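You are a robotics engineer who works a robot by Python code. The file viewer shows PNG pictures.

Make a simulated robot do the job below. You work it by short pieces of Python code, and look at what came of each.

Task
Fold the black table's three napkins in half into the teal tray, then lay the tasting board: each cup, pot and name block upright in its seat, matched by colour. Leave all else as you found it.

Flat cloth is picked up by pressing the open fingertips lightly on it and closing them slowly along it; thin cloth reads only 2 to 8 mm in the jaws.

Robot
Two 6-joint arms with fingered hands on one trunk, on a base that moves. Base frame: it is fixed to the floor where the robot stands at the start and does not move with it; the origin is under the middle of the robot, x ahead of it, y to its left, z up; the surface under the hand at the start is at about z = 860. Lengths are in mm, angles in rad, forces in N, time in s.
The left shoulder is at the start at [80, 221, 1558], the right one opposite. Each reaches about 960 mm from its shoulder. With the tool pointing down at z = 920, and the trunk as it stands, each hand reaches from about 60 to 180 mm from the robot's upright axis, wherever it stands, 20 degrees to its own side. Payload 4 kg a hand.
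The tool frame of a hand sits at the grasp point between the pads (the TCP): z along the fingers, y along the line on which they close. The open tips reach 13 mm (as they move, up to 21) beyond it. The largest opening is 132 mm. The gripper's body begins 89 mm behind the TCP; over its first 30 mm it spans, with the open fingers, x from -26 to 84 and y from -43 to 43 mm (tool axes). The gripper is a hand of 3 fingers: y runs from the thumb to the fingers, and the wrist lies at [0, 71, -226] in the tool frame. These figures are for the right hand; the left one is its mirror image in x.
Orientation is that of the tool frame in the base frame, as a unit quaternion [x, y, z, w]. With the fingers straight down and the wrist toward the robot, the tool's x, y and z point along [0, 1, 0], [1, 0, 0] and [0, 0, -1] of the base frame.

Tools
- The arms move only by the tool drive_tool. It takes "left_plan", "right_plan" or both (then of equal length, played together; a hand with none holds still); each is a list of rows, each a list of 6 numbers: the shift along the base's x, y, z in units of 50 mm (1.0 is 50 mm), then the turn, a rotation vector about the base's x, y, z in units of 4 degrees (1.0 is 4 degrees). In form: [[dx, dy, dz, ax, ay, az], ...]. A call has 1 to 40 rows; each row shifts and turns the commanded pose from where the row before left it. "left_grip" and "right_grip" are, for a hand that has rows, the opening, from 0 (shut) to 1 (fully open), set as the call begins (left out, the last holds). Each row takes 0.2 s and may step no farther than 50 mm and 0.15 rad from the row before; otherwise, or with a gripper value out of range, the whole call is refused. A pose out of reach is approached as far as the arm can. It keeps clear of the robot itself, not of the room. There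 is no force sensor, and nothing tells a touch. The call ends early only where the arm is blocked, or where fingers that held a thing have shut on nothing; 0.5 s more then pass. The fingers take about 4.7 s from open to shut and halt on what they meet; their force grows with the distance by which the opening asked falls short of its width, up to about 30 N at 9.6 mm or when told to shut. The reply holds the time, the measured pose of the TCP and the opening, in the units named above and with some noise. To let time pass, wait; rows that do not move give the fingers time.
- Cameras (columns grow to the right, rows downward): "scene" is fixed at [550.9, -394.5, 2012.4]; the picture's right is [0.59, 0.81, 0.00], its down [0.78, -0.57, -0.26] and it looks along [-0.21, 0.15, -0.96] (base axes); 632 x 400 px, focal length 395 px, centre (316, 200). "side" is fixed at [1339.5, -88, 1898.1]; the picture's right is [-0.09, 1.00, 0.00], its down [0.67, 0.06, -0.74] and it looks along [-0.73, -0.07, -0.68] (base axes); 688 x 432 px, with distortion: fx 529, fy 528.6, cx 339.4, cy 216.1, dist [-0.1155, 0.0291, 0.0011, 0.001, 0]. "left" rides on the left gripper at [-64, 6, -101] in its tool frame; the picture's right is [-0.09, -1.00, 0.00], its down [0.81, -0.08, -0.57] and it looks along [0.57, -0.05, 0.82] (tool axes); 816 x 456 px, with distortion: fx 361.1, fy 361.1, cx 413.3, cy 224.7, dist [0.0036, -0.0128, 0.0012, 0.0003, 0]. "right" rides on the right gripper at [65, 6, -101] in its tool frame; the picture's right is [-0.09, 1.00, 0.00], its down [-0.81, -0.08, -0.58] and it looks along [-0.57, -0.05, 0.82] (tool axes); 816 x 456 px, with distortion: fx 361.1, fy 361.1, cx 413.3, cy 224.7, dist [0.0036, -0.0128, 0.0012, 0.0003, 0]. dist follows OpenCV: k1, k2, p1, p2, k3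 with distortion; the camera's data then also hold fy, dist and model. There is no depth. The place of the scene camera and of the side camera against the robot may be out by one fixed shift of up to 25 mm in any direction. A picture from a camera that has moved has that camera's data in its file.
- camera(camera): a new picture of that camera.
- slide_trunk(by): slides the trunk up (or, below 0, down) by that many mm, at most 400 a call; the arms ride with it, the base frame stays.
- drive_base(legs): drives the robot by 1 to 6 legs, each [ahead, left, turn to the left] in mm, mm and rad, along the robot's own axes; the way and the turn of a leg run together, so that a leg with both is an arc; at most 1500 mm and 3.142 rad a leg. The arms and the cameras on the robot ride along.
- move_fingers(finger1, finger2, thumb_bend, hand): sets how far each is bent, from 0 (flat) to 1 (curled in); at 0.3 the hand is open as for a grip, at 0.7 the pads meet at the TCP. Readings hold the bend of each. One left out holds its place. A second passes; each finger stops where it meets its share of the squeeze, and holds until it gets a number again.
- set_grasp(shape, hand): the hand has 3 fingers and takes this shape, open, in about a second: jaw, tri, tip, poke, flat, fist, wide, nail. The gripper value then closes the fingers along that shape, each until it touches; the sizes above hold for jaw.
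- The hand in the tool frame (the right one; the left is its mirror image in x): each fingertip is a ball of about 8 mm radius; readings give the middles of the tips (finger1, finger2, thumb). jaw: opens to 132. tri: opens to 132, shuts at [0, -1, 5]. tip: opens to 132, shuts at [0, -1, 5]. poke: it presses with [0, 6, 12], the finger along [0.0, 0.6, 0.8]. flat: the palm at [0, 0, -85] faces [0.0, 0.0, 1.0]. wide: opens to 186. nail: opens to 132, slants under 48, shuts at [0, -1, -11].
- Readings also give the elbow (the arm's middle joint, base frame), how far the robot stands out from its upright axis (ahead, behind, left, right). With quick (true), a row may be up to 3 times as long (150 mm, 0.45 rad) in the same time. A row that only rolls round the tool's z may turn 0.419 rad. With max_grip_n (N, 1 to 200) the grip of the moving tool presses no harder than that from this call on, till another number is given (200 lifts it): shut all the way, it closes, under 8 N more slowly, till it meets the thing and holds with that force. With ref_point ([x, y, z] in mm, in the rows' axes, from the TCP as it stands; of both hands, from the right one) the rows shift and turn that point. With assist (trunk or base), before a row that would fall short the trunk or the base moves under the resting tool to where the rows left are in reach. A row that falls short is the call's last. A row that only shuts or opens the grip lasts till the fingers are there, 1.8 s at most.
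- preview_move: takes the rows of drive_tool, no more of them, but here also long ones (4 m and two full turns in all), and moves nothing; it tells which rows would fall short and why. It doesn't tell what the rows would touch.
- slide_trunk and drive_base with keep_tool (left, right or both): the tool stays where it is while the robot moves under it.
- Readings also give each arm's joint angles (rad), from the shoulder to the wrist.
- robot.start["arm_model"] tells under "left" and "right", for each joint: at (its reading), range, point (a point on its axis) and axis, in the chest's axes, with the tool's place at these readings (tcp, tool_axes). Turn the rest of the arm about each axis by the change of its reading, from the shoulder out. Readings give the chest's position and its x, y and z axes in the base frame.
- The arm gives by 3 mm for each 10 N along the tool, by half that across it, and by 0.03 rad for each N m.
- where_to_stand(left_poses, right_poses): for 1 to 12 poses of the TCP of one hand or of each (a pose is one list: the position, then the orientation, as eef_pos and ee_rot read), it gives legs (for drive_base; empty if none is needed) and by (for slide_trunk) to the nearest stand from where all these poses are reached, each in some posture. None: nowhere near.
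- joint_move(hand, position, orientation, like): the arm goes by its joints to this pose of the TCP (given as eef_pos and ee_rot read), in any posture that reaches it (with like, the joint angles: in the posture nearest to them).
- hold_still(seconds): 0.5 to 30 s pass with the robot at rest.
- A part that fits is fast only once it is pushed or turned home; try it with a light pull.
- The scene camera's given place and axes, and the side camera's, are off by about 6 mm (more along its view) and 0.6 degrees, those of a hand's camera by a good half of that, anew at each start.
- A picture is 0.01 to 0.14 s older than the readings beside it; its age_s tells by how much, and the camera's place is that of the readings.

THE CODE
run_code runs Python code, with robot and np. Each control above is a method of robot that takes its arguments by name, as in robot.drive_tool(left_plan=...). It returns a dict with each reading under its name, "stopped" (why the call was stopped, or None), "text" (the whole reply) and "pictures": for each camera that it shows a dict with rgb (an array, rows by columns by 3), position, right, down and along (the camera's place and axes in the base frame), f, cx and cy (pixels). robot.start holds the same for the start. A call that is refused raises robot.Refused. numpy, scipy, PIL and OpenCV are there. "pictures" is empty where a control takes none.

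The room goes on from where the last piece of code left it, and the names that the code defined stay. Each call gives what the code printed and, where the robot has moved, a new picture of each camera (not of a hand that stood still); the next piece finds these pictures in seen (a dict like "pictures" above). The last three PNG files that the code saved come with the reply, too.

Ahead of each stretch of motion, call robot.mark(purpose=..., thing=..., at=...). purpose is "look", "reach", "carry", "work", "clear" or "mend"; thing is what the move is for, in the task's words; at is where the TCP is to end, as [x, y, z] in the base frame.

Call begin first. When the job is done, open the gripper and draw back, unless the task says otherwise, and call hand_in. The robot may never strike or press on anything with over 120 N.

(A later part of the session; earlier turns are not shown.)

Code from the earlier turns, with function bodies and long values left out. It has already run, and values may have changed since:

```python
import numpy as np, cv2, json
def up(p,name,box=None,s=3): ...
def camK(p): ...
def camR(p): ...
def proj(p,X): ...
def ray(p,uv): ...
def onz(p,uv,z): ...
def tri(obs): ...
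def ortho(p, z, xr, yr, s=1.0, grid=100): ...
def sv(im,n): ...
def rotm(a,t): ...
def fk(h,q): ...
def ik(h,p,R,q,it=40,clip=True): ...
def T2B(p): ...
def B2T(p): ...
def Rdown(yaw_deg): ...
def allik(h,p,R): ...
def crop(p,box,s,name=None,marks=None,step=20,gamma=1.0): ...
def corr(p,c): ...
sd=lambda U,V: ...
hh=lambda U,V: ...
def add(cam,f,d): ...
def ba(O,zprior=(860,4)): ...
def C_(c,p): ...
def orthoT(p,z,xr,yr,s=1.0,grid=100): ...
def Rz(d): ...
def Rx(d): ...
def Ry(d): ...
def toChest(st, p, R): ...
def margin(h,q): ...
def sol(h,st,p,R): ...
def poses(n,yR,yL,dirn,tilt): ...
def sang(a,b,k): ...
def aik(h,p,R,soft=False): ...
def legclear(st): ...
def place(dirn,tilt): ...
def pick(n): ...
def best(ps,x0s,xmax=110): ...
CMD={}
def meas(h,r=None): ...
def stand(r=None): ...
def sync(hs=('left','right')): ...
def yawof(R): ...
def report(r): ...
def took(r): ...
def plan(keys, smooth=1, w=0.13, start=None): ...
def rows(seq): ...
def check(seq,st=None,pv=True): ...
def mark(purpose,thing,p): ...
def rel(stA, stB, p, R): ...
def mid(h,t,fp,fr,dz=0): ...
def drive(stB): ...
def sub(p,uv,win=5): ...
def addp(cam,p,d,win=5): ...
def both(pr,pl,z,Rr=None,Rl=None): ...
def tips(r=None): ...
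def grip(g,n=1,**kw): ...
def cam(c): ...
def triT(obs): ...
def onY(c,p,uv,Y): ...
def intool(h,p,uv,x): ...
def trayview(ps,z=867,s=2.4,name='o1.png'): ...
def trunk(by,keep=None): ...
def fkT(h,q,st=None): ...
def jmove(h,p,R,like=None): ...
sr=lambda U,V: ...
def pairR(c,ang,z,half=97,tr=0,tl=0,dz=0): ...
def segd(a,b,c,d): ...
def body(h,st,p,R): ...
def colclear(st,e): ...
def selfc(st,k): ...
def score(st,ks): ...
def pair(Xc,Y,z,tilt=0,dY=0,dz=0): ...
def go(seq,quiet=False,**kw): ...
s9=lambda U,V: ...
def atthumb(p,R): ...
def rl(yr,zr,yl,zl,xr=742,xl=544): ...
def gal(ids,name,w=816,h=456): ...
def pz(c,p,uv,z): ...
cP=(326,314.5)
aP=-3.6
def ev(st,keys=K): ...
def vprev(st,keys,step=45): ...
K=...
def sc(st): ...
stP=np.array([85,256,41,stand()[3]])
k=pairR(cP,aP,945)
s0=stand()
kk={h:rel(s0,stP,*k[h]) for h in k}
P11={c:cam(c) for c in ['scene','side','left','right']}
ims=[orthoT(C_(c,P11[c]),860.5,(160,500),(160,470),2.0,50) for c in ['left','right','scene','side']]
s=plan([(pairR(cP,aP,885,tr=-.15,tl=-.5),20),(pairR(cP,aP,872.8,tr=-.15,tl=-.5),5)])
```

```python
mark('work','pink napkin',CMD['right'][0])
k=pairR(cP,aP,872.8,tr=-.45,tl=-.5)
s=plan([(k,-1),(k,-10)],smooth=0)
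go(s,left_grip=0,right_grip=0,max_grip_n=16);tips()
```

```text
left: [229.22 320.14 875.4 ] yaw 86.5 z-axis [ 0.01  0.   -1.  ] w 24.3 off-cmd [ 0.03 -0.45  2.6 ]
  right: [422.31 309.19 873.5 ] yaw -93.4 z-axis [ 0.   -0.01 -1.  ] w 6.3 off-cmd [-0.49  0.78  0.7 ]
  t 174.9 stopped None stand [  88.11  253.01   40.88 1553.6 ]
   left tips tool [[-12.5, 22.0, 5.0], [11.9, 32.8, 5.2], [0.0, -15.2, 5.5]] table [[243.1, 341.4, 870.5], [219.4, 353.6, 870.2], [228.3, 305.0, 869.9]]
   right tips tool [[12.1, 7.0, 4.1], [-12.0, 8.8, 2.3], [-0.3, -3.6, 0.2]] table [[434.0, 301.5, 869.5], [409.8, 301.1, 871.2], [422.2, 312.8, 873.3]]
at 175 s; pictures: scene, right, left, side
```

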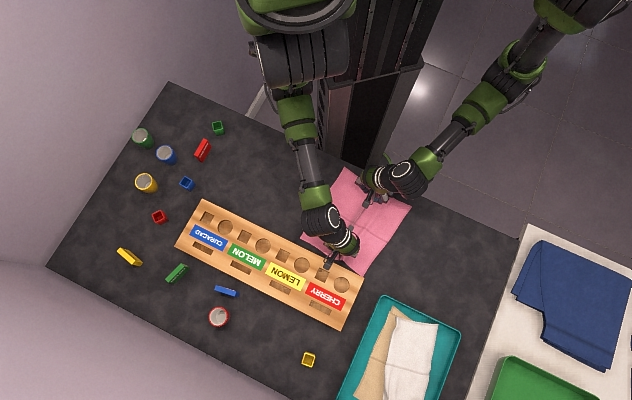

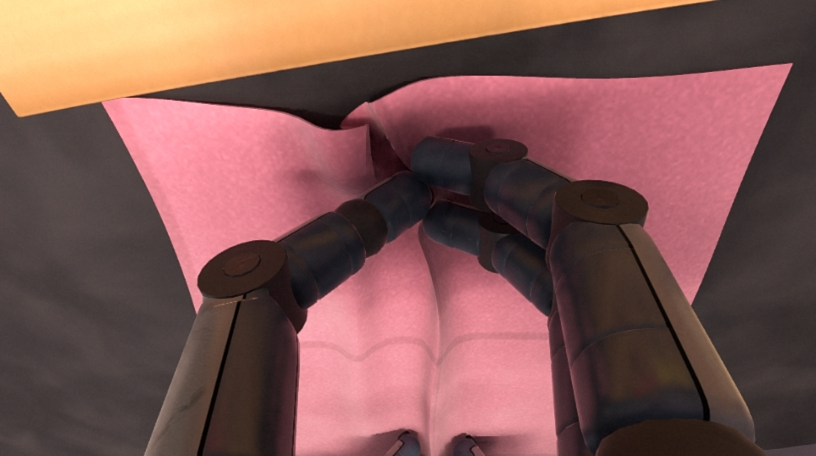

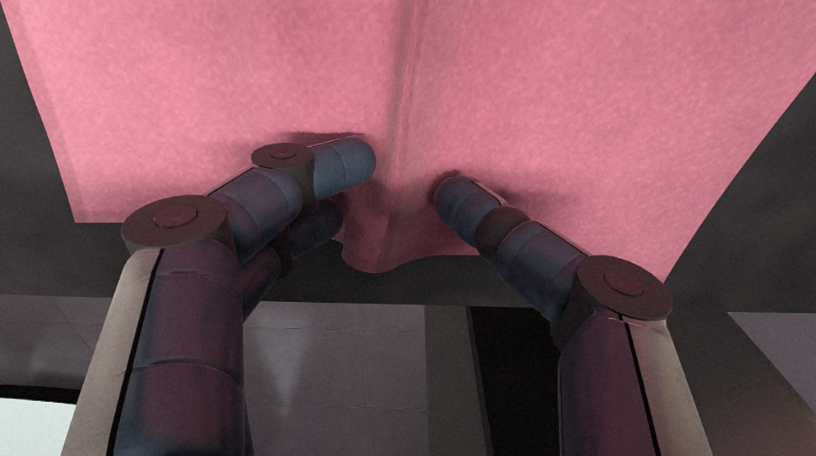

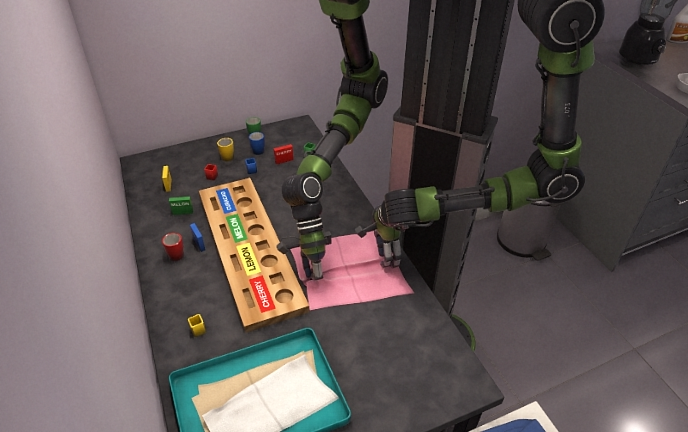

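```python
pl,Rl=CMD['left']
s=plan([({'left':(pl+[0,0,1.1],Rl)},-1),({'left':(pl+[0,0,1.1],Rl)},-5)],smooth=0)
go(s,left_grip=0,max_grip_n=16);tips()
P12={c:cam(c) for c in ['left','right']}
crop(P12['right'],(280,60,560,300),4,'a.png',gamma=.7);crop(P12['left'],(280,60,560,300),4,'b.png',gamma=.7)
```

```text
left: [228.9  322.11 874.5 ] yaw 86.5 z-axis [ 0.    0.01 -1.  ] w 5.7 off-cmd [-0.29  1.52  0.6 ]
  right: [422.41 309.37 873.8 ] yaw -93.4 z-axis [ 0.   -0.01 -1.  ] w 5.1 off-cmd [-0.4   0.96  1.  ]
  t 176.8 stopped None stand [  88.11  253.01   40.88 1553.7 ]
   left tips tool [[-12.1, 16.0, 3.5], [12.3, 21.2, 3.3], [0.4, 5.9, -0.2]] table [[242.0, 337.4, 871.2], [217.9, 344.0, 871.4], [228.9, 328.0, 874.8]]
   right tips tool [[12.1, 7.0, 4.1], [-12.3, 8.3, 1.6], [-0.3, -3.6, 0.2]] table [[434.1, 301.6, 869.8], [409.6, 301.8, 872.2], [422.3, 313.0, 873.6]]
at 177 s; pictures: scene, left, side, a.png, b.png
```

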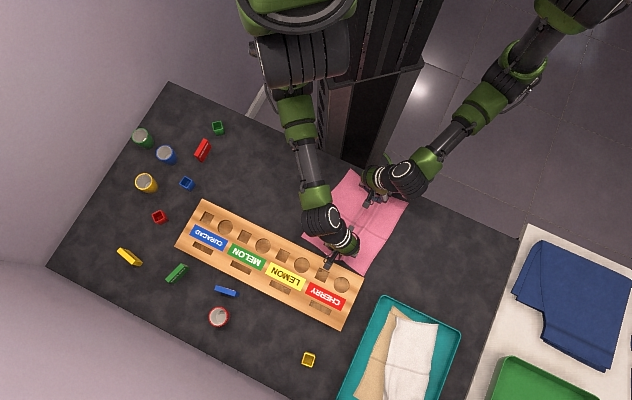

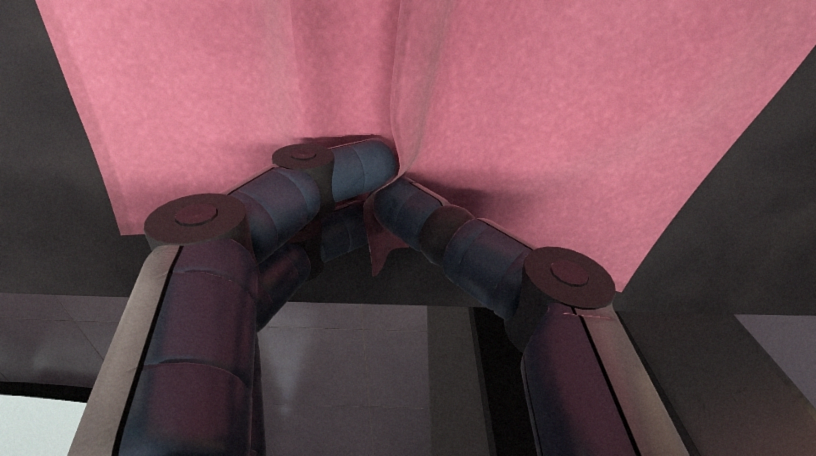

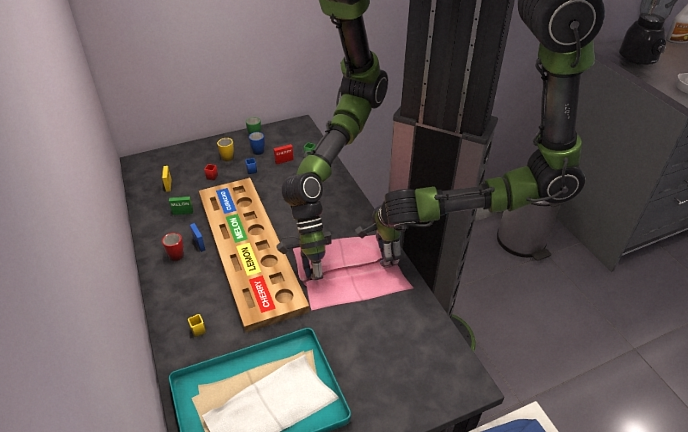

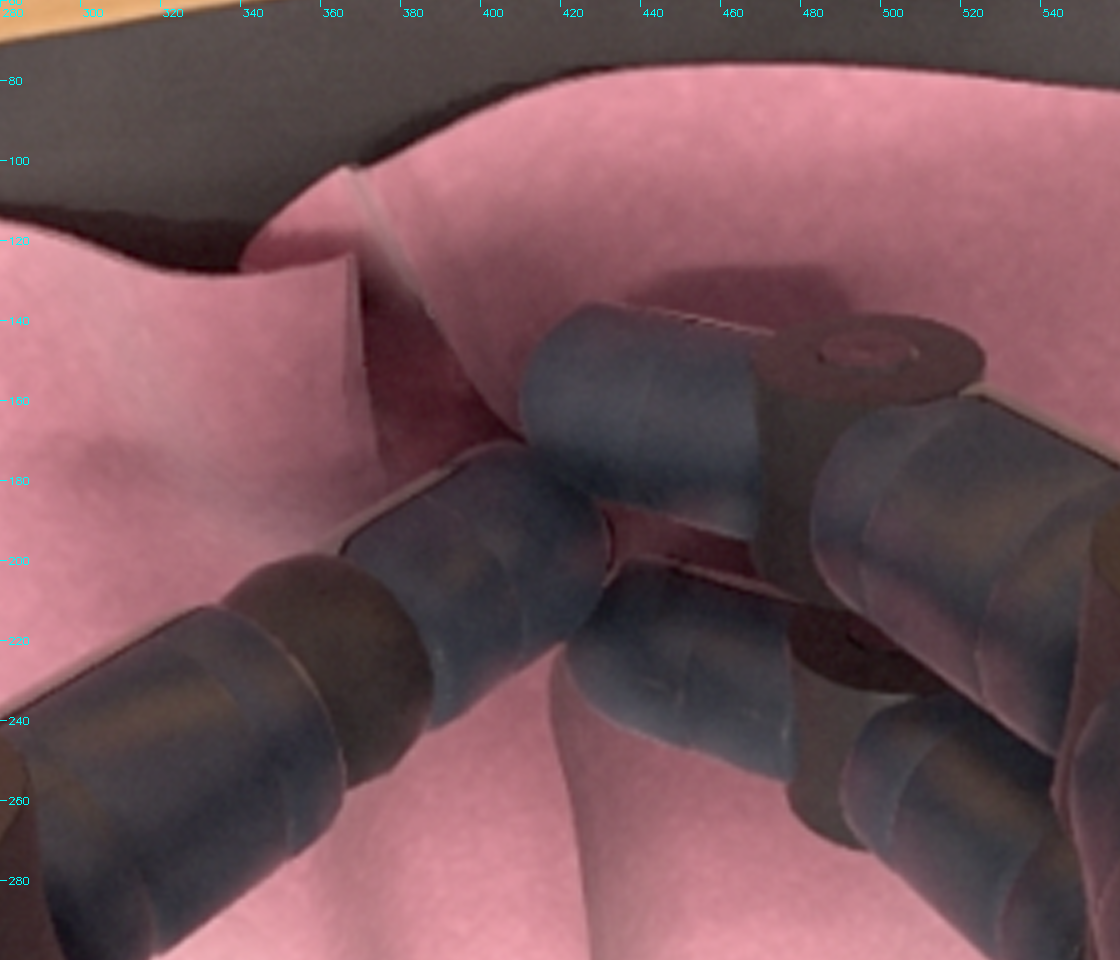

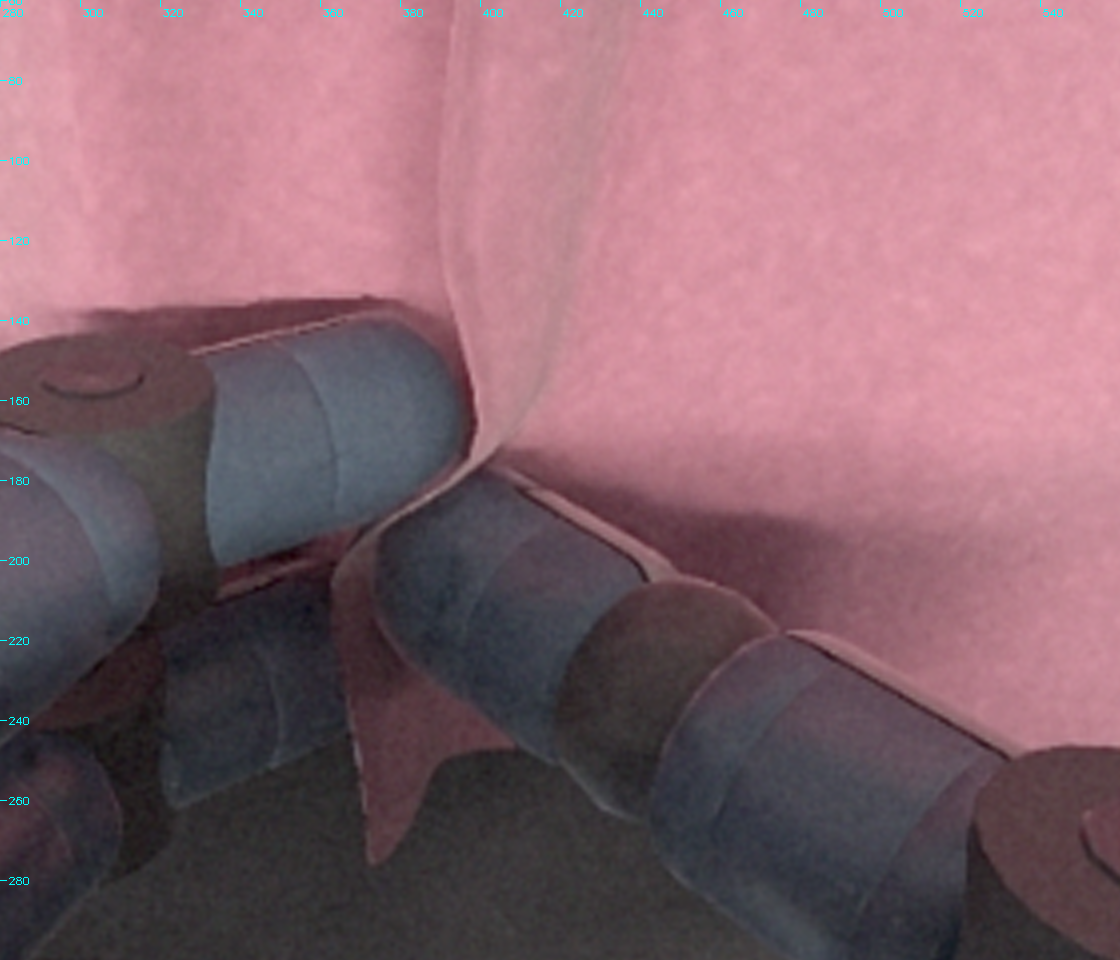

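```python
mark('carry','pink napkin',K['over']['right'][0])
s=plan([(pairR(cP,aP,895,half=96),7)])
go(s);tips()
P12={c:cam(c) for c in ['left','right']}
crop(P12['right'],(240,20,600,340),3,'a.png',gamma=.7)
```

```text
left: [229.66 322.05 895.1 ] yaw 86.4 z-axis [-0. -0. -1.] w 3.9 off-cmd [-0.53  1.52  0.1 ]
  right: [420.73 310.26 895.4 ] yaw -93.4 z-axis [-0. -0. -1.] w 4.8 off-cmd [-1.08  1.78  0.4 ]
  t 178.4 stopped None stand [  88.11  253.01   40.88 1553.7 ]
   left tips tool [[-12.0, 16.7, 4.7], [11.9, 19.6, 3.9], [0.4, 5.9, -0.2]] table [[242.7, 338.0, 890.4], [219.0, 342.3, 891.2], [229.6, 328.0, 895.3]]
   right tips tool [[11.7, 6.2, 4.7], [-12.3, 8.3, 1.6], [0.2, -3.3, 1.0]] table [[432.0, 303.4, 890.7], [408.0, 302.7, 893.8], [421.1, 313.5, 894.4]]
at 178 s; pictures: scene, right, left, side, a.png
```

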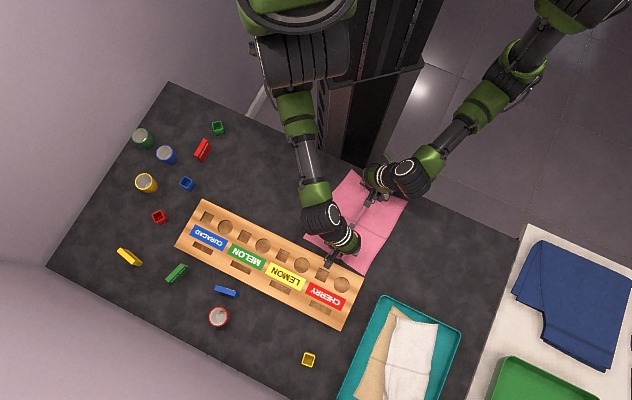

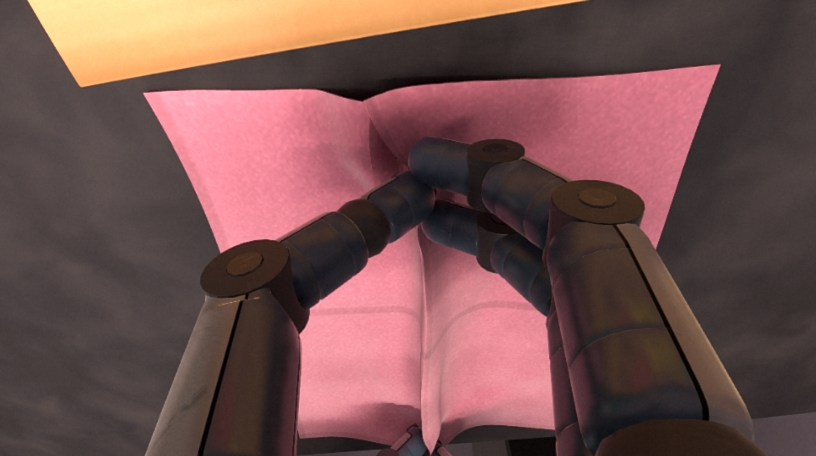

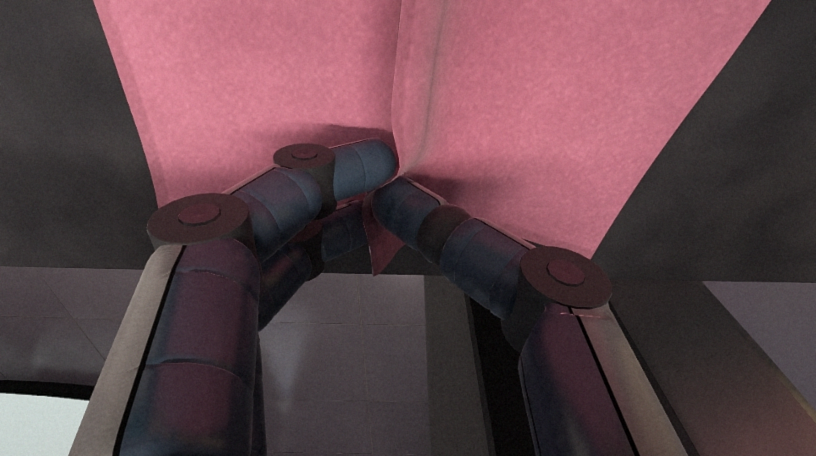

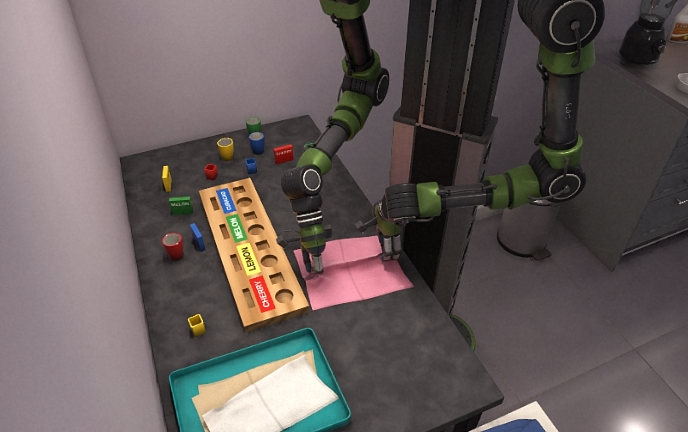

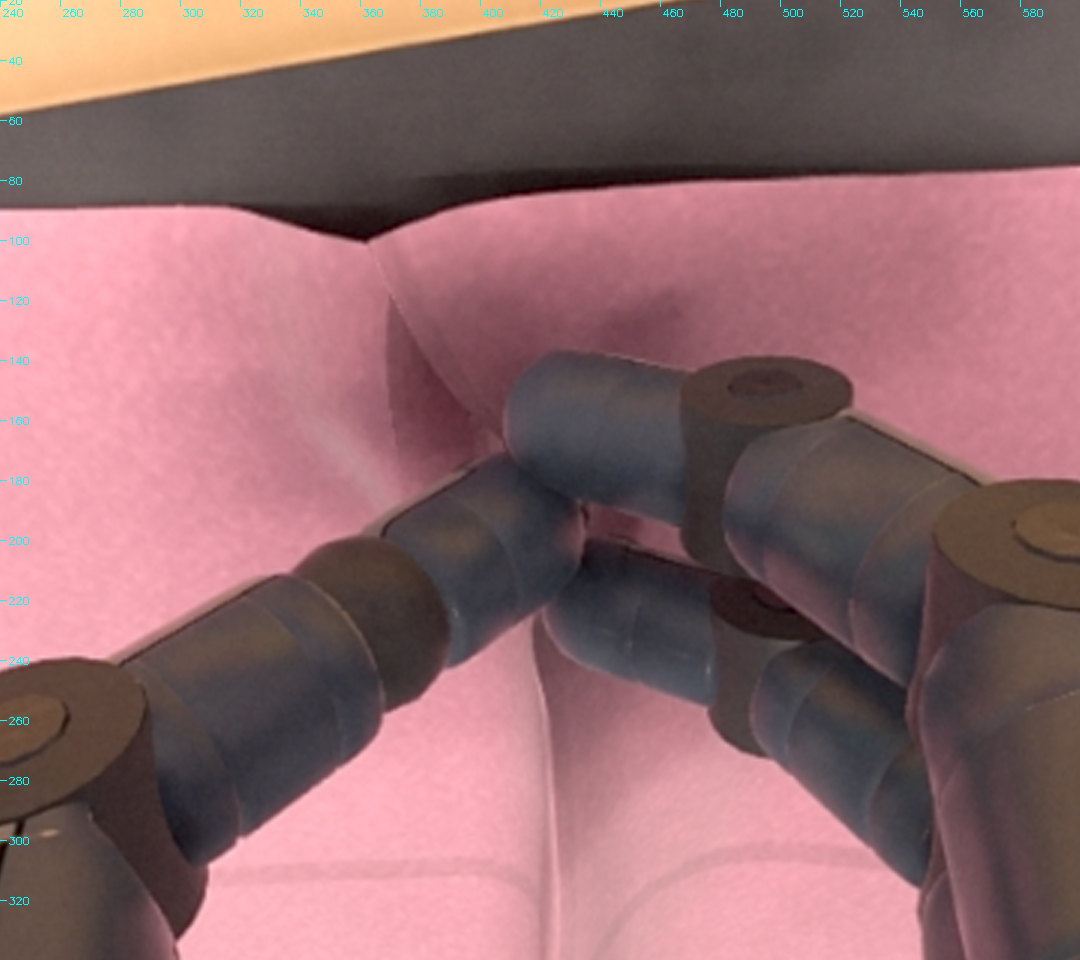

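```python
keys=[(pairR(cP,aP,1000,half=94),12),(pairR((345,360),-3,1036,half=94),14),(pairR((560,590),-1,1040,half=94),22),(pairR((645,650),0,1036,half=94),14)]
s=plan(keys,smooth=2);check(s)
for i in range(0,len(s['left']),3):print(i,np.round(selfc(stand(),{h:s[h][i] for h in s}),2))
```

```text
left 41 rows; q min [-1.06 -0.37  1.    0.67 -2.04  1.28] max [-0.29  0.64  2.21  0.76 -1.32  1.91] maxstep 0.07
  right 41 rows; q min [-0.1  -0.62  0.8   0.45 -1.39  2.06] max [ 0.04  0.75  2.32  0.61 -0.98  2.46] maxstep 0.09
Traceback (most recent call last):
  File "code96", line 3, in <module>
    s=plan(keys,smooth=2);check(s)
                          ~~~~~^^^
  File "code9", line 42, in check
    if pv and st is None:print(robot.preview_move(**rows(seq))['text'][:900])
                               ~~~~~~~~~~~~~~~~~~^^^^^^^^^^^^^
Refused: the rows must be a list of 1 to 40 entries
at 178 s; pictures: none, as the robot has not moved
```

```python
st=stand()
print('     ',list(range(300,700,50)))
for Xc in range(660,300,-40):
    print(Xc,[ '%.2f/%.2f'%tuple(margin(h,sol(h,st,*pairR((Xc,Y),-1,1033,half=94)[h])) for h in('left','right')) for Y in range(300,700,50)])
```

```text
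[300, 350, 400, 450, 500, 550, 600, 650]
660 ['0.44/0.35', '0.37/0.42', '0.31/0.49', '0.26/0.56', '0.21/0.64', '0.18/0.73', '0.16/0.56', '0.15/0.29']
620 ['0.39/0.33', '0.33/0.41', '0.26/0.48', '0.20/0.55', '0.15/0.62', '0.11/0.70', '0.07/0.73', '0.06/0.52']
580 ['0.36/0.33', '0.29/0.40', '0.22/0.48', '0.16/0.54', '0.10/0.61', '0.05/0.68', '0.01/0.65', '-0.02/0.63']
540 ['0.34/0.34', '0.27/0.41', '0.19/0.48', '0.12/0.55', '0.06/0.61', '0.00/0.62', '-0.05/0.58', '-0.08/0.55']
500 ['0.33/0.36', '0.25/0.44', '0.17/0.51', '0.10/0.57', '0.02/0.61', '-0.04/0.55', '-0.10/0.51', '-0.14/0.48']
460 ['0.33/0.39', '0.25/0.44', '0.16/0.50', '0.08/0.59', '-0.01/0.54', '-0.08/0.48', '-0.14/0.44', '-0.19/0.40']
420 ['0.34/0.31', '0.26/0.36', '0.16/0.43', '0.06/0.51', '-0.03/0.47', '-0.12/0.40', '-0.19/0.36', '-0.24/0.32']
380 ['0.37/0.24', '0.28/0.29', '0.17/0.36', '0.06/0.45', '-0.05/0.38', '-0.15/0.32', '-0.23/0.28', '-0.29/0.24']
340 ['0.37/0.18', '0.31/0.23', '0.19/0.31', '0.06/0.36', '-0.07/0.28', '-0.18/0.23', '-0.27/0.19', '-0.34/0.16']
at 178 s; pictures: none, as the robot has not moved
```

```python
keys=[(pairR(cP,aP,1000,half=94),13),(pairR((365,330),-3,1040,half=94),16),(pairR((520,405),-2,1046,half=94),24),(pairR((640,510),0,1042,half=94),24),(pairR((648,648),0,1034,half=94),20)]
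s=plan(keys,smooth=2);check(s,pv=False)
print(np.round(np.min([selfc(stand(),{h:s[h][i] for h in s}) for i in range(len(s['left']))],0),2))
go(s)
P13={c:cam(c) for c in ['side','left','right']}
crop(P13['side'],(150,280,400,432),5,'a.png')
```

```text
left 39 rows; q min [-1.06 -0.37  0.98  0.66 -1.88  1.28] max [-0.29  0.65  2.17  0.74 -1.32  1.94] maxstep 0.08
  right 39 rows; q min [-0.06 -0.62  0.79  0.53 -1.53  2.06] max [ 0.16  0.76  2.33  0.61 -0.98  2.28] maxstep 0.09
[  0.12 119.07 158.45]
  left: [ 554.19  649.47 1034.7 ] yaw 90.1 z-axis [ 0. -0. -1.] w 3.9 off-cmd [0.19 1.47 0.7 ]
  right: [ 741.28  648.58 1033.8 ] yaw -89.9 z-axis [ 0.  0. -1.] w 4.8 off-cmd [-0.72  0.58 -0.2 ]
  t 187.3 stopped None stand [  88.11  253.01   40.88 1553.7 ]
at 188 s; pictures: scene, right, left, side, a.png
```

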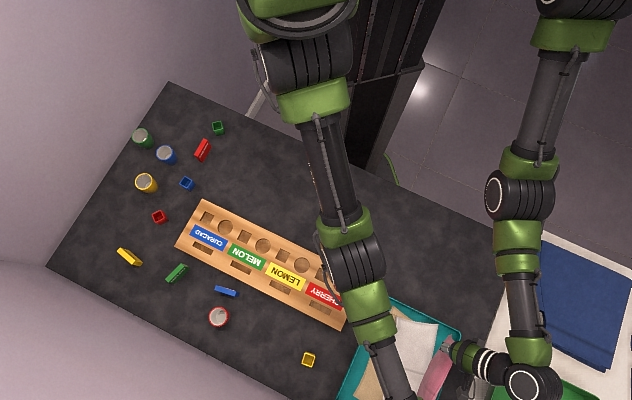

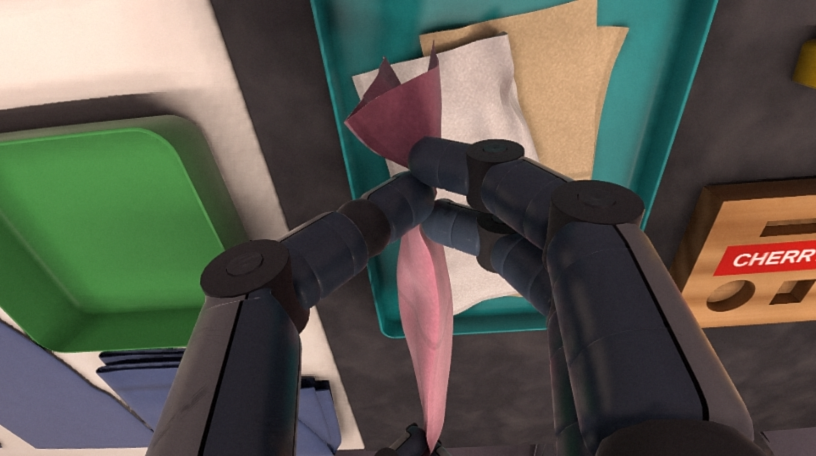

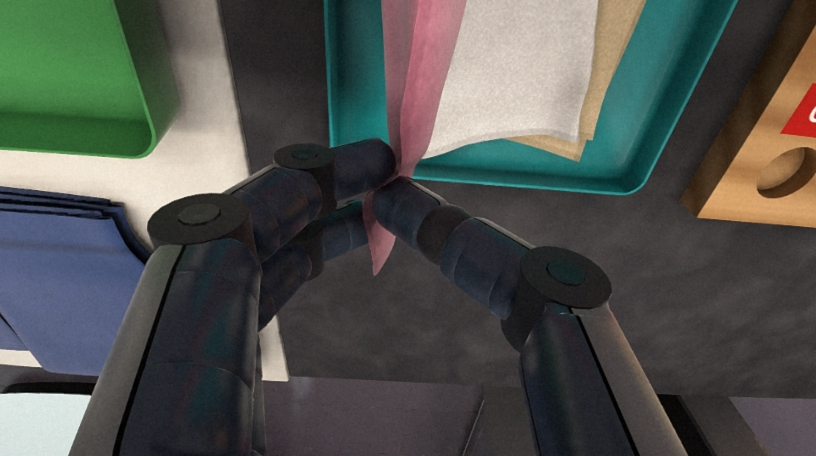

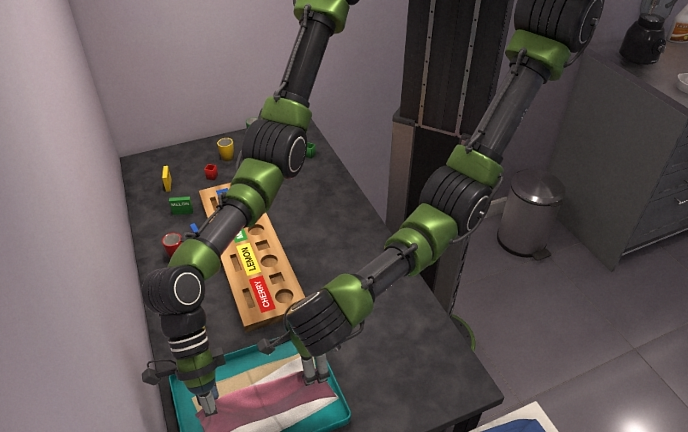

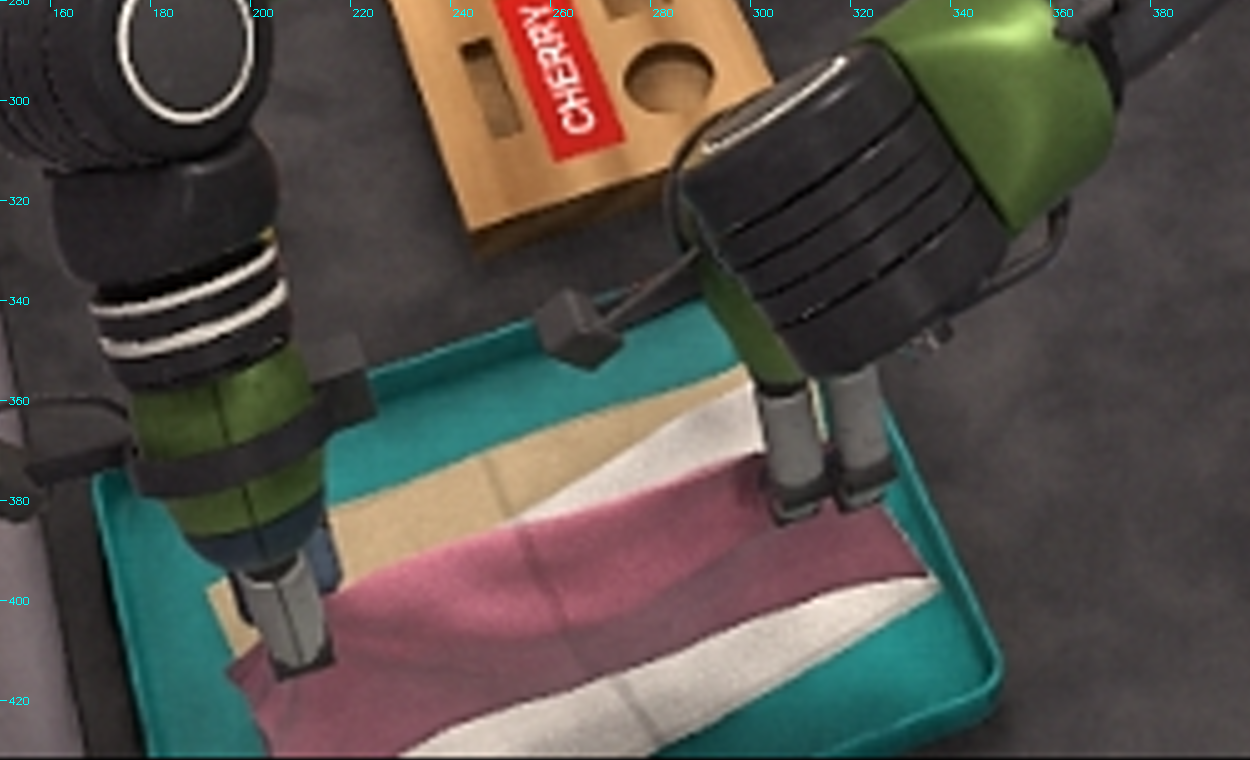

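```python
crop(P13['right'],(320,20,480,200),6,'a.png',gamma=.7);crop(P13['left'],(340,0,500,200),5,'b.png',gamma=.7)
for uv in [(385,57),(434,41),(345,123)]:
    print(uv,[np.round(pz('right',P13['right'],uv,z)) for z in (1025,915,905,895)])
for uv in [(335.5,395),(195.5,414)]:
    print(uv,[np.round(pz('side',P13['side'],uv,z)) for z in (1025,1010,915,905,895)])
print(triT([('right',P13['right'],(345,123)),('side',P13['side'],(195.5,414))]))
sc_=cam('scene');crop(sc_,(380,310,500,400),8,'c.png')
```

```text
(385, 57) [array([ 786.,  654., 1025.]), array([767., 663., 915.]), array([766., 664., 905.]), array([764., 665., 895.])]
(434, 41) [array([ 788.,  640., 1025.]), array([773., 635., 915.]), array([772., 635., 905.]), array([770., 635., 895.])]
(345, 123) [array([ 768.,  669., 1025.]), array([732., 693., 915.]), array([729., 696., 905.]), array([725., 698., 895.])]
(335.5, 395) [array([ 529.,  718., 1025.]), array([ 526.,  710., 1010.]), array([507., 662., 915.]), array([505., 657., 905.]), array([503., 652., 895.])]
(195.5, 414) [array([ 769.,  660., 1025.]), array([ 771.,  652., 1010.]), array([778., 597., 915.]), array([779., 592., 905.]), array([780., 586., 895.])]
(array([ 769.73,  666.28, 1034.14]), [array([2.3, 3.5]), array([-0.5,  0.5])])
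at 188 s; pictures: a.png, b.png, c.png
```

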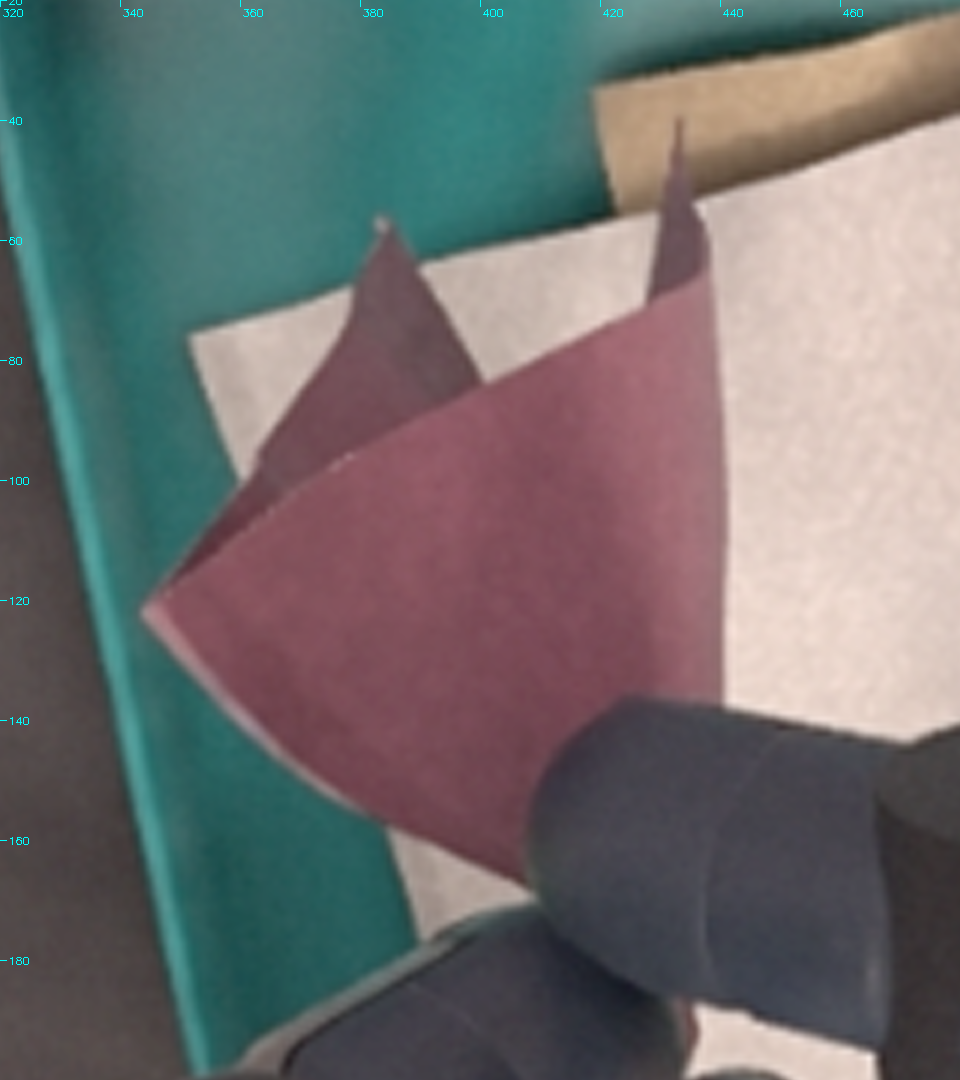

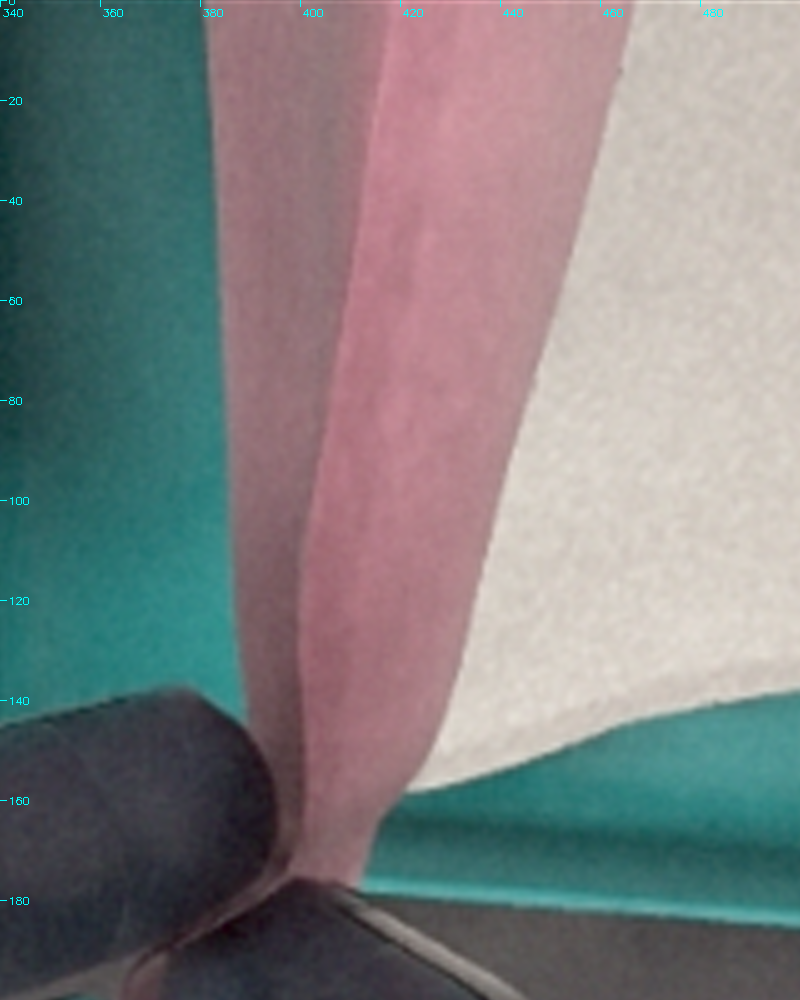

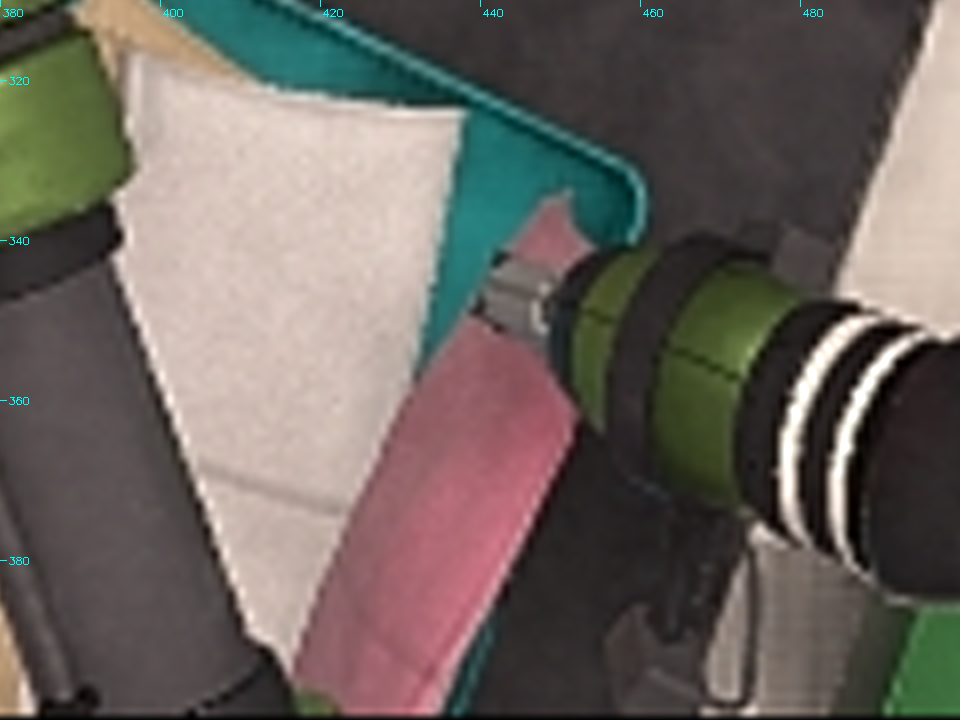

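```python
print(triT([('scene',sc_,(451,333.5)),('side',P13['side'],(335.5,395))]))
print([np.round(pz('scene',sc_,(448,335),z)) for z in (915,905,895)])
print([np.round(pz('scene',sc_,(417,393),z)) for z in (915,905,895)])
print([np.round(pz('scene',sc_,(430,360),z)) for z in (915,905,895)])
print([np.round(pz('side',P13['side'],(273,413.5),z)) for z in (915,905,895)])
```

```text
(array([509.01, 667.76, 925.7 ]), [array([-0.1,  0.1]), array([ 0.1, -0. ])])
[array([515., 665., 915.]), array([514., 669., 905.]), array([513., 672., 895.])]
[array([682., 644., 915.]), array([682., 647., 905.]), array([683., 650., 895.])]
[array([594., 645., 915.]), array([593., 648., 905.]), array([593., 651., 895.])]
[array([636., 653., 915.]), array([635., 648., 905.]), array([634., 643., 895.])]
at 188 s; pictures: none, as the robot has not moved
```

```python
mark('work','pink napkin',pairR((650,540),0,898,half=94)['right'][0])
keys=[(pairR((650,652),0,1004,half=94),10),(pairR((650,640),0,988,half=94),9),(pairR((650,606),0,950,half=94),9)]
s=plan(keys,smooth=1);check(s,pv=False)
go(s)
P14={c:cam(c) for c in ['side','left','right','scene']}
crop(P14['side'],(150,300,370,432),5,'a.png');crop(P14['right'],(200,20,560,420),2.6,'b.png',gamma=.8)
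```

```text
left 15 rows; q min [-0.36  0.65  0.72  0.64 -1.88  1.17] max [-0.29  0.67  0.98  0.66 -1.64  1.28] maxstep 0.03
  right 15 rows; q min [-0.06  0.72  0.59  0.55 -1.08  2.  ] max [-0.01  0.81  0.79  0.65 -0.92  2.2 ] maxstep 0.05
  left: [556.26 607.11 949.7 ] yaw 90.1 z-axis [ 0. -0. -1.] w 3.9 off-cmd [ 0.26  1.11 -0.3 ]
  right: [743.19 606.76 950.  ] yaw -89.9 z-axis [ 0.  0. -1.] w 4.5 off-cmd [-0.81  0.76  0.  ]
  t 191.0 stopped None stand [  88.11  253.01   40.88 1553.7 ]
at 191 s; pictures: scene, right, left, side, a.png, b.png
```

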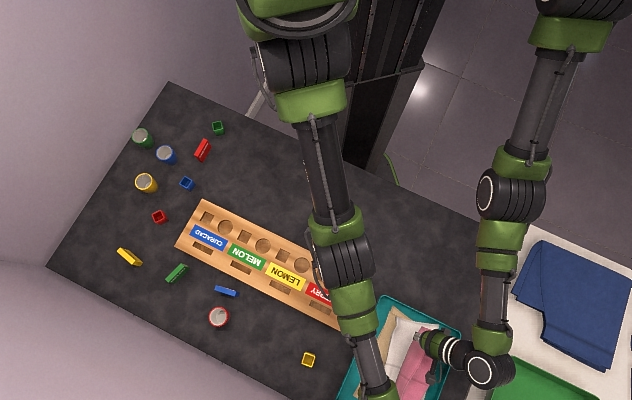

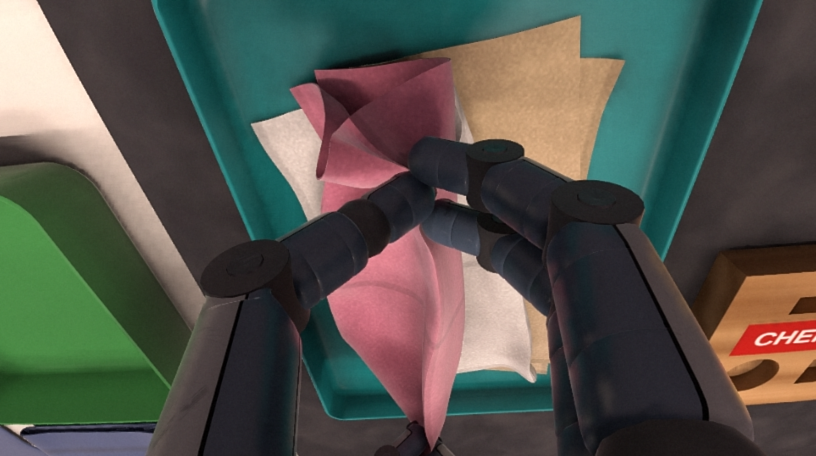

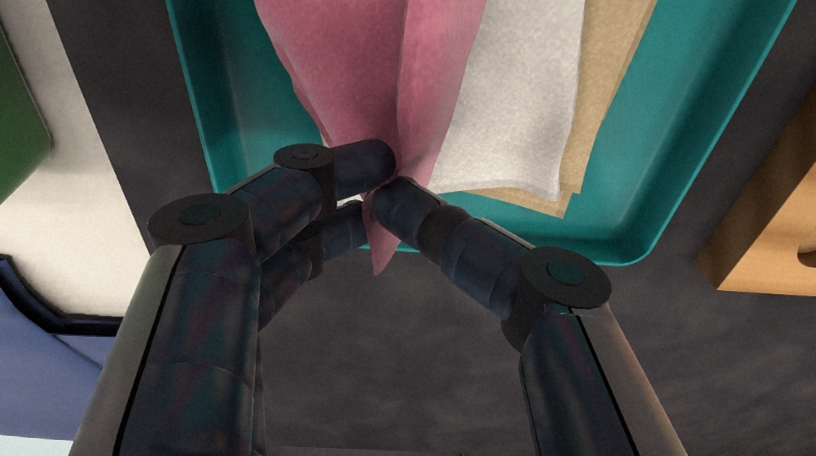

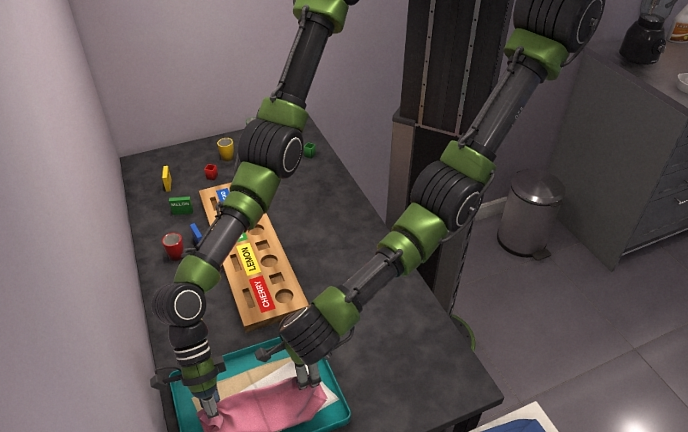

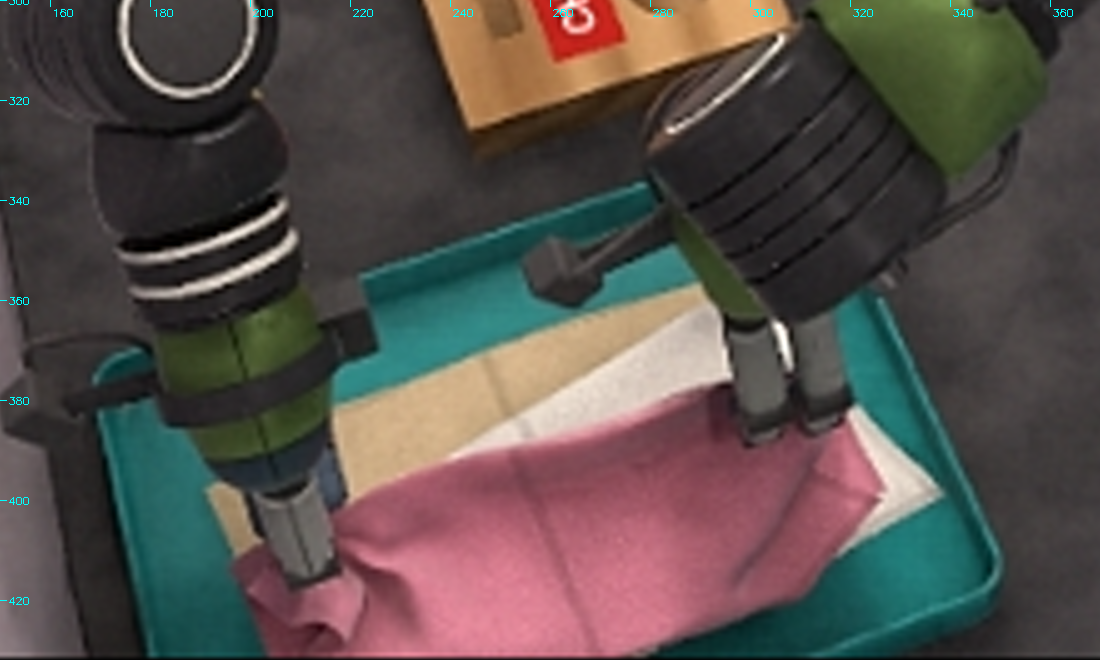

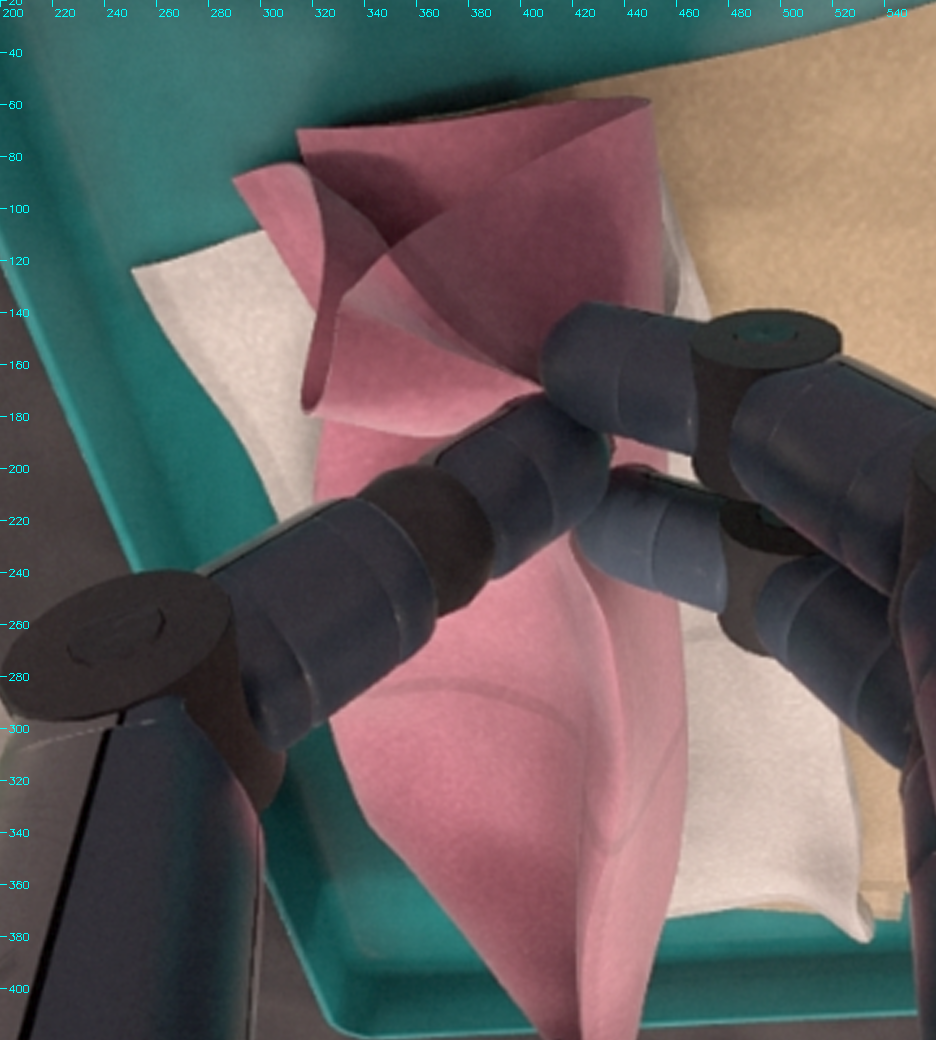

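```python
crop(P14['scene'],(380,300,480,400),9,'a.png');crop(P14['side'],(270,360,350,432),12,'b.png');crop(P14['left'],(230,0,520,300),3.4,'c.png',gamma=.7)
```

```text
at 191 s; pictures: a.png, b.png, c.png
```

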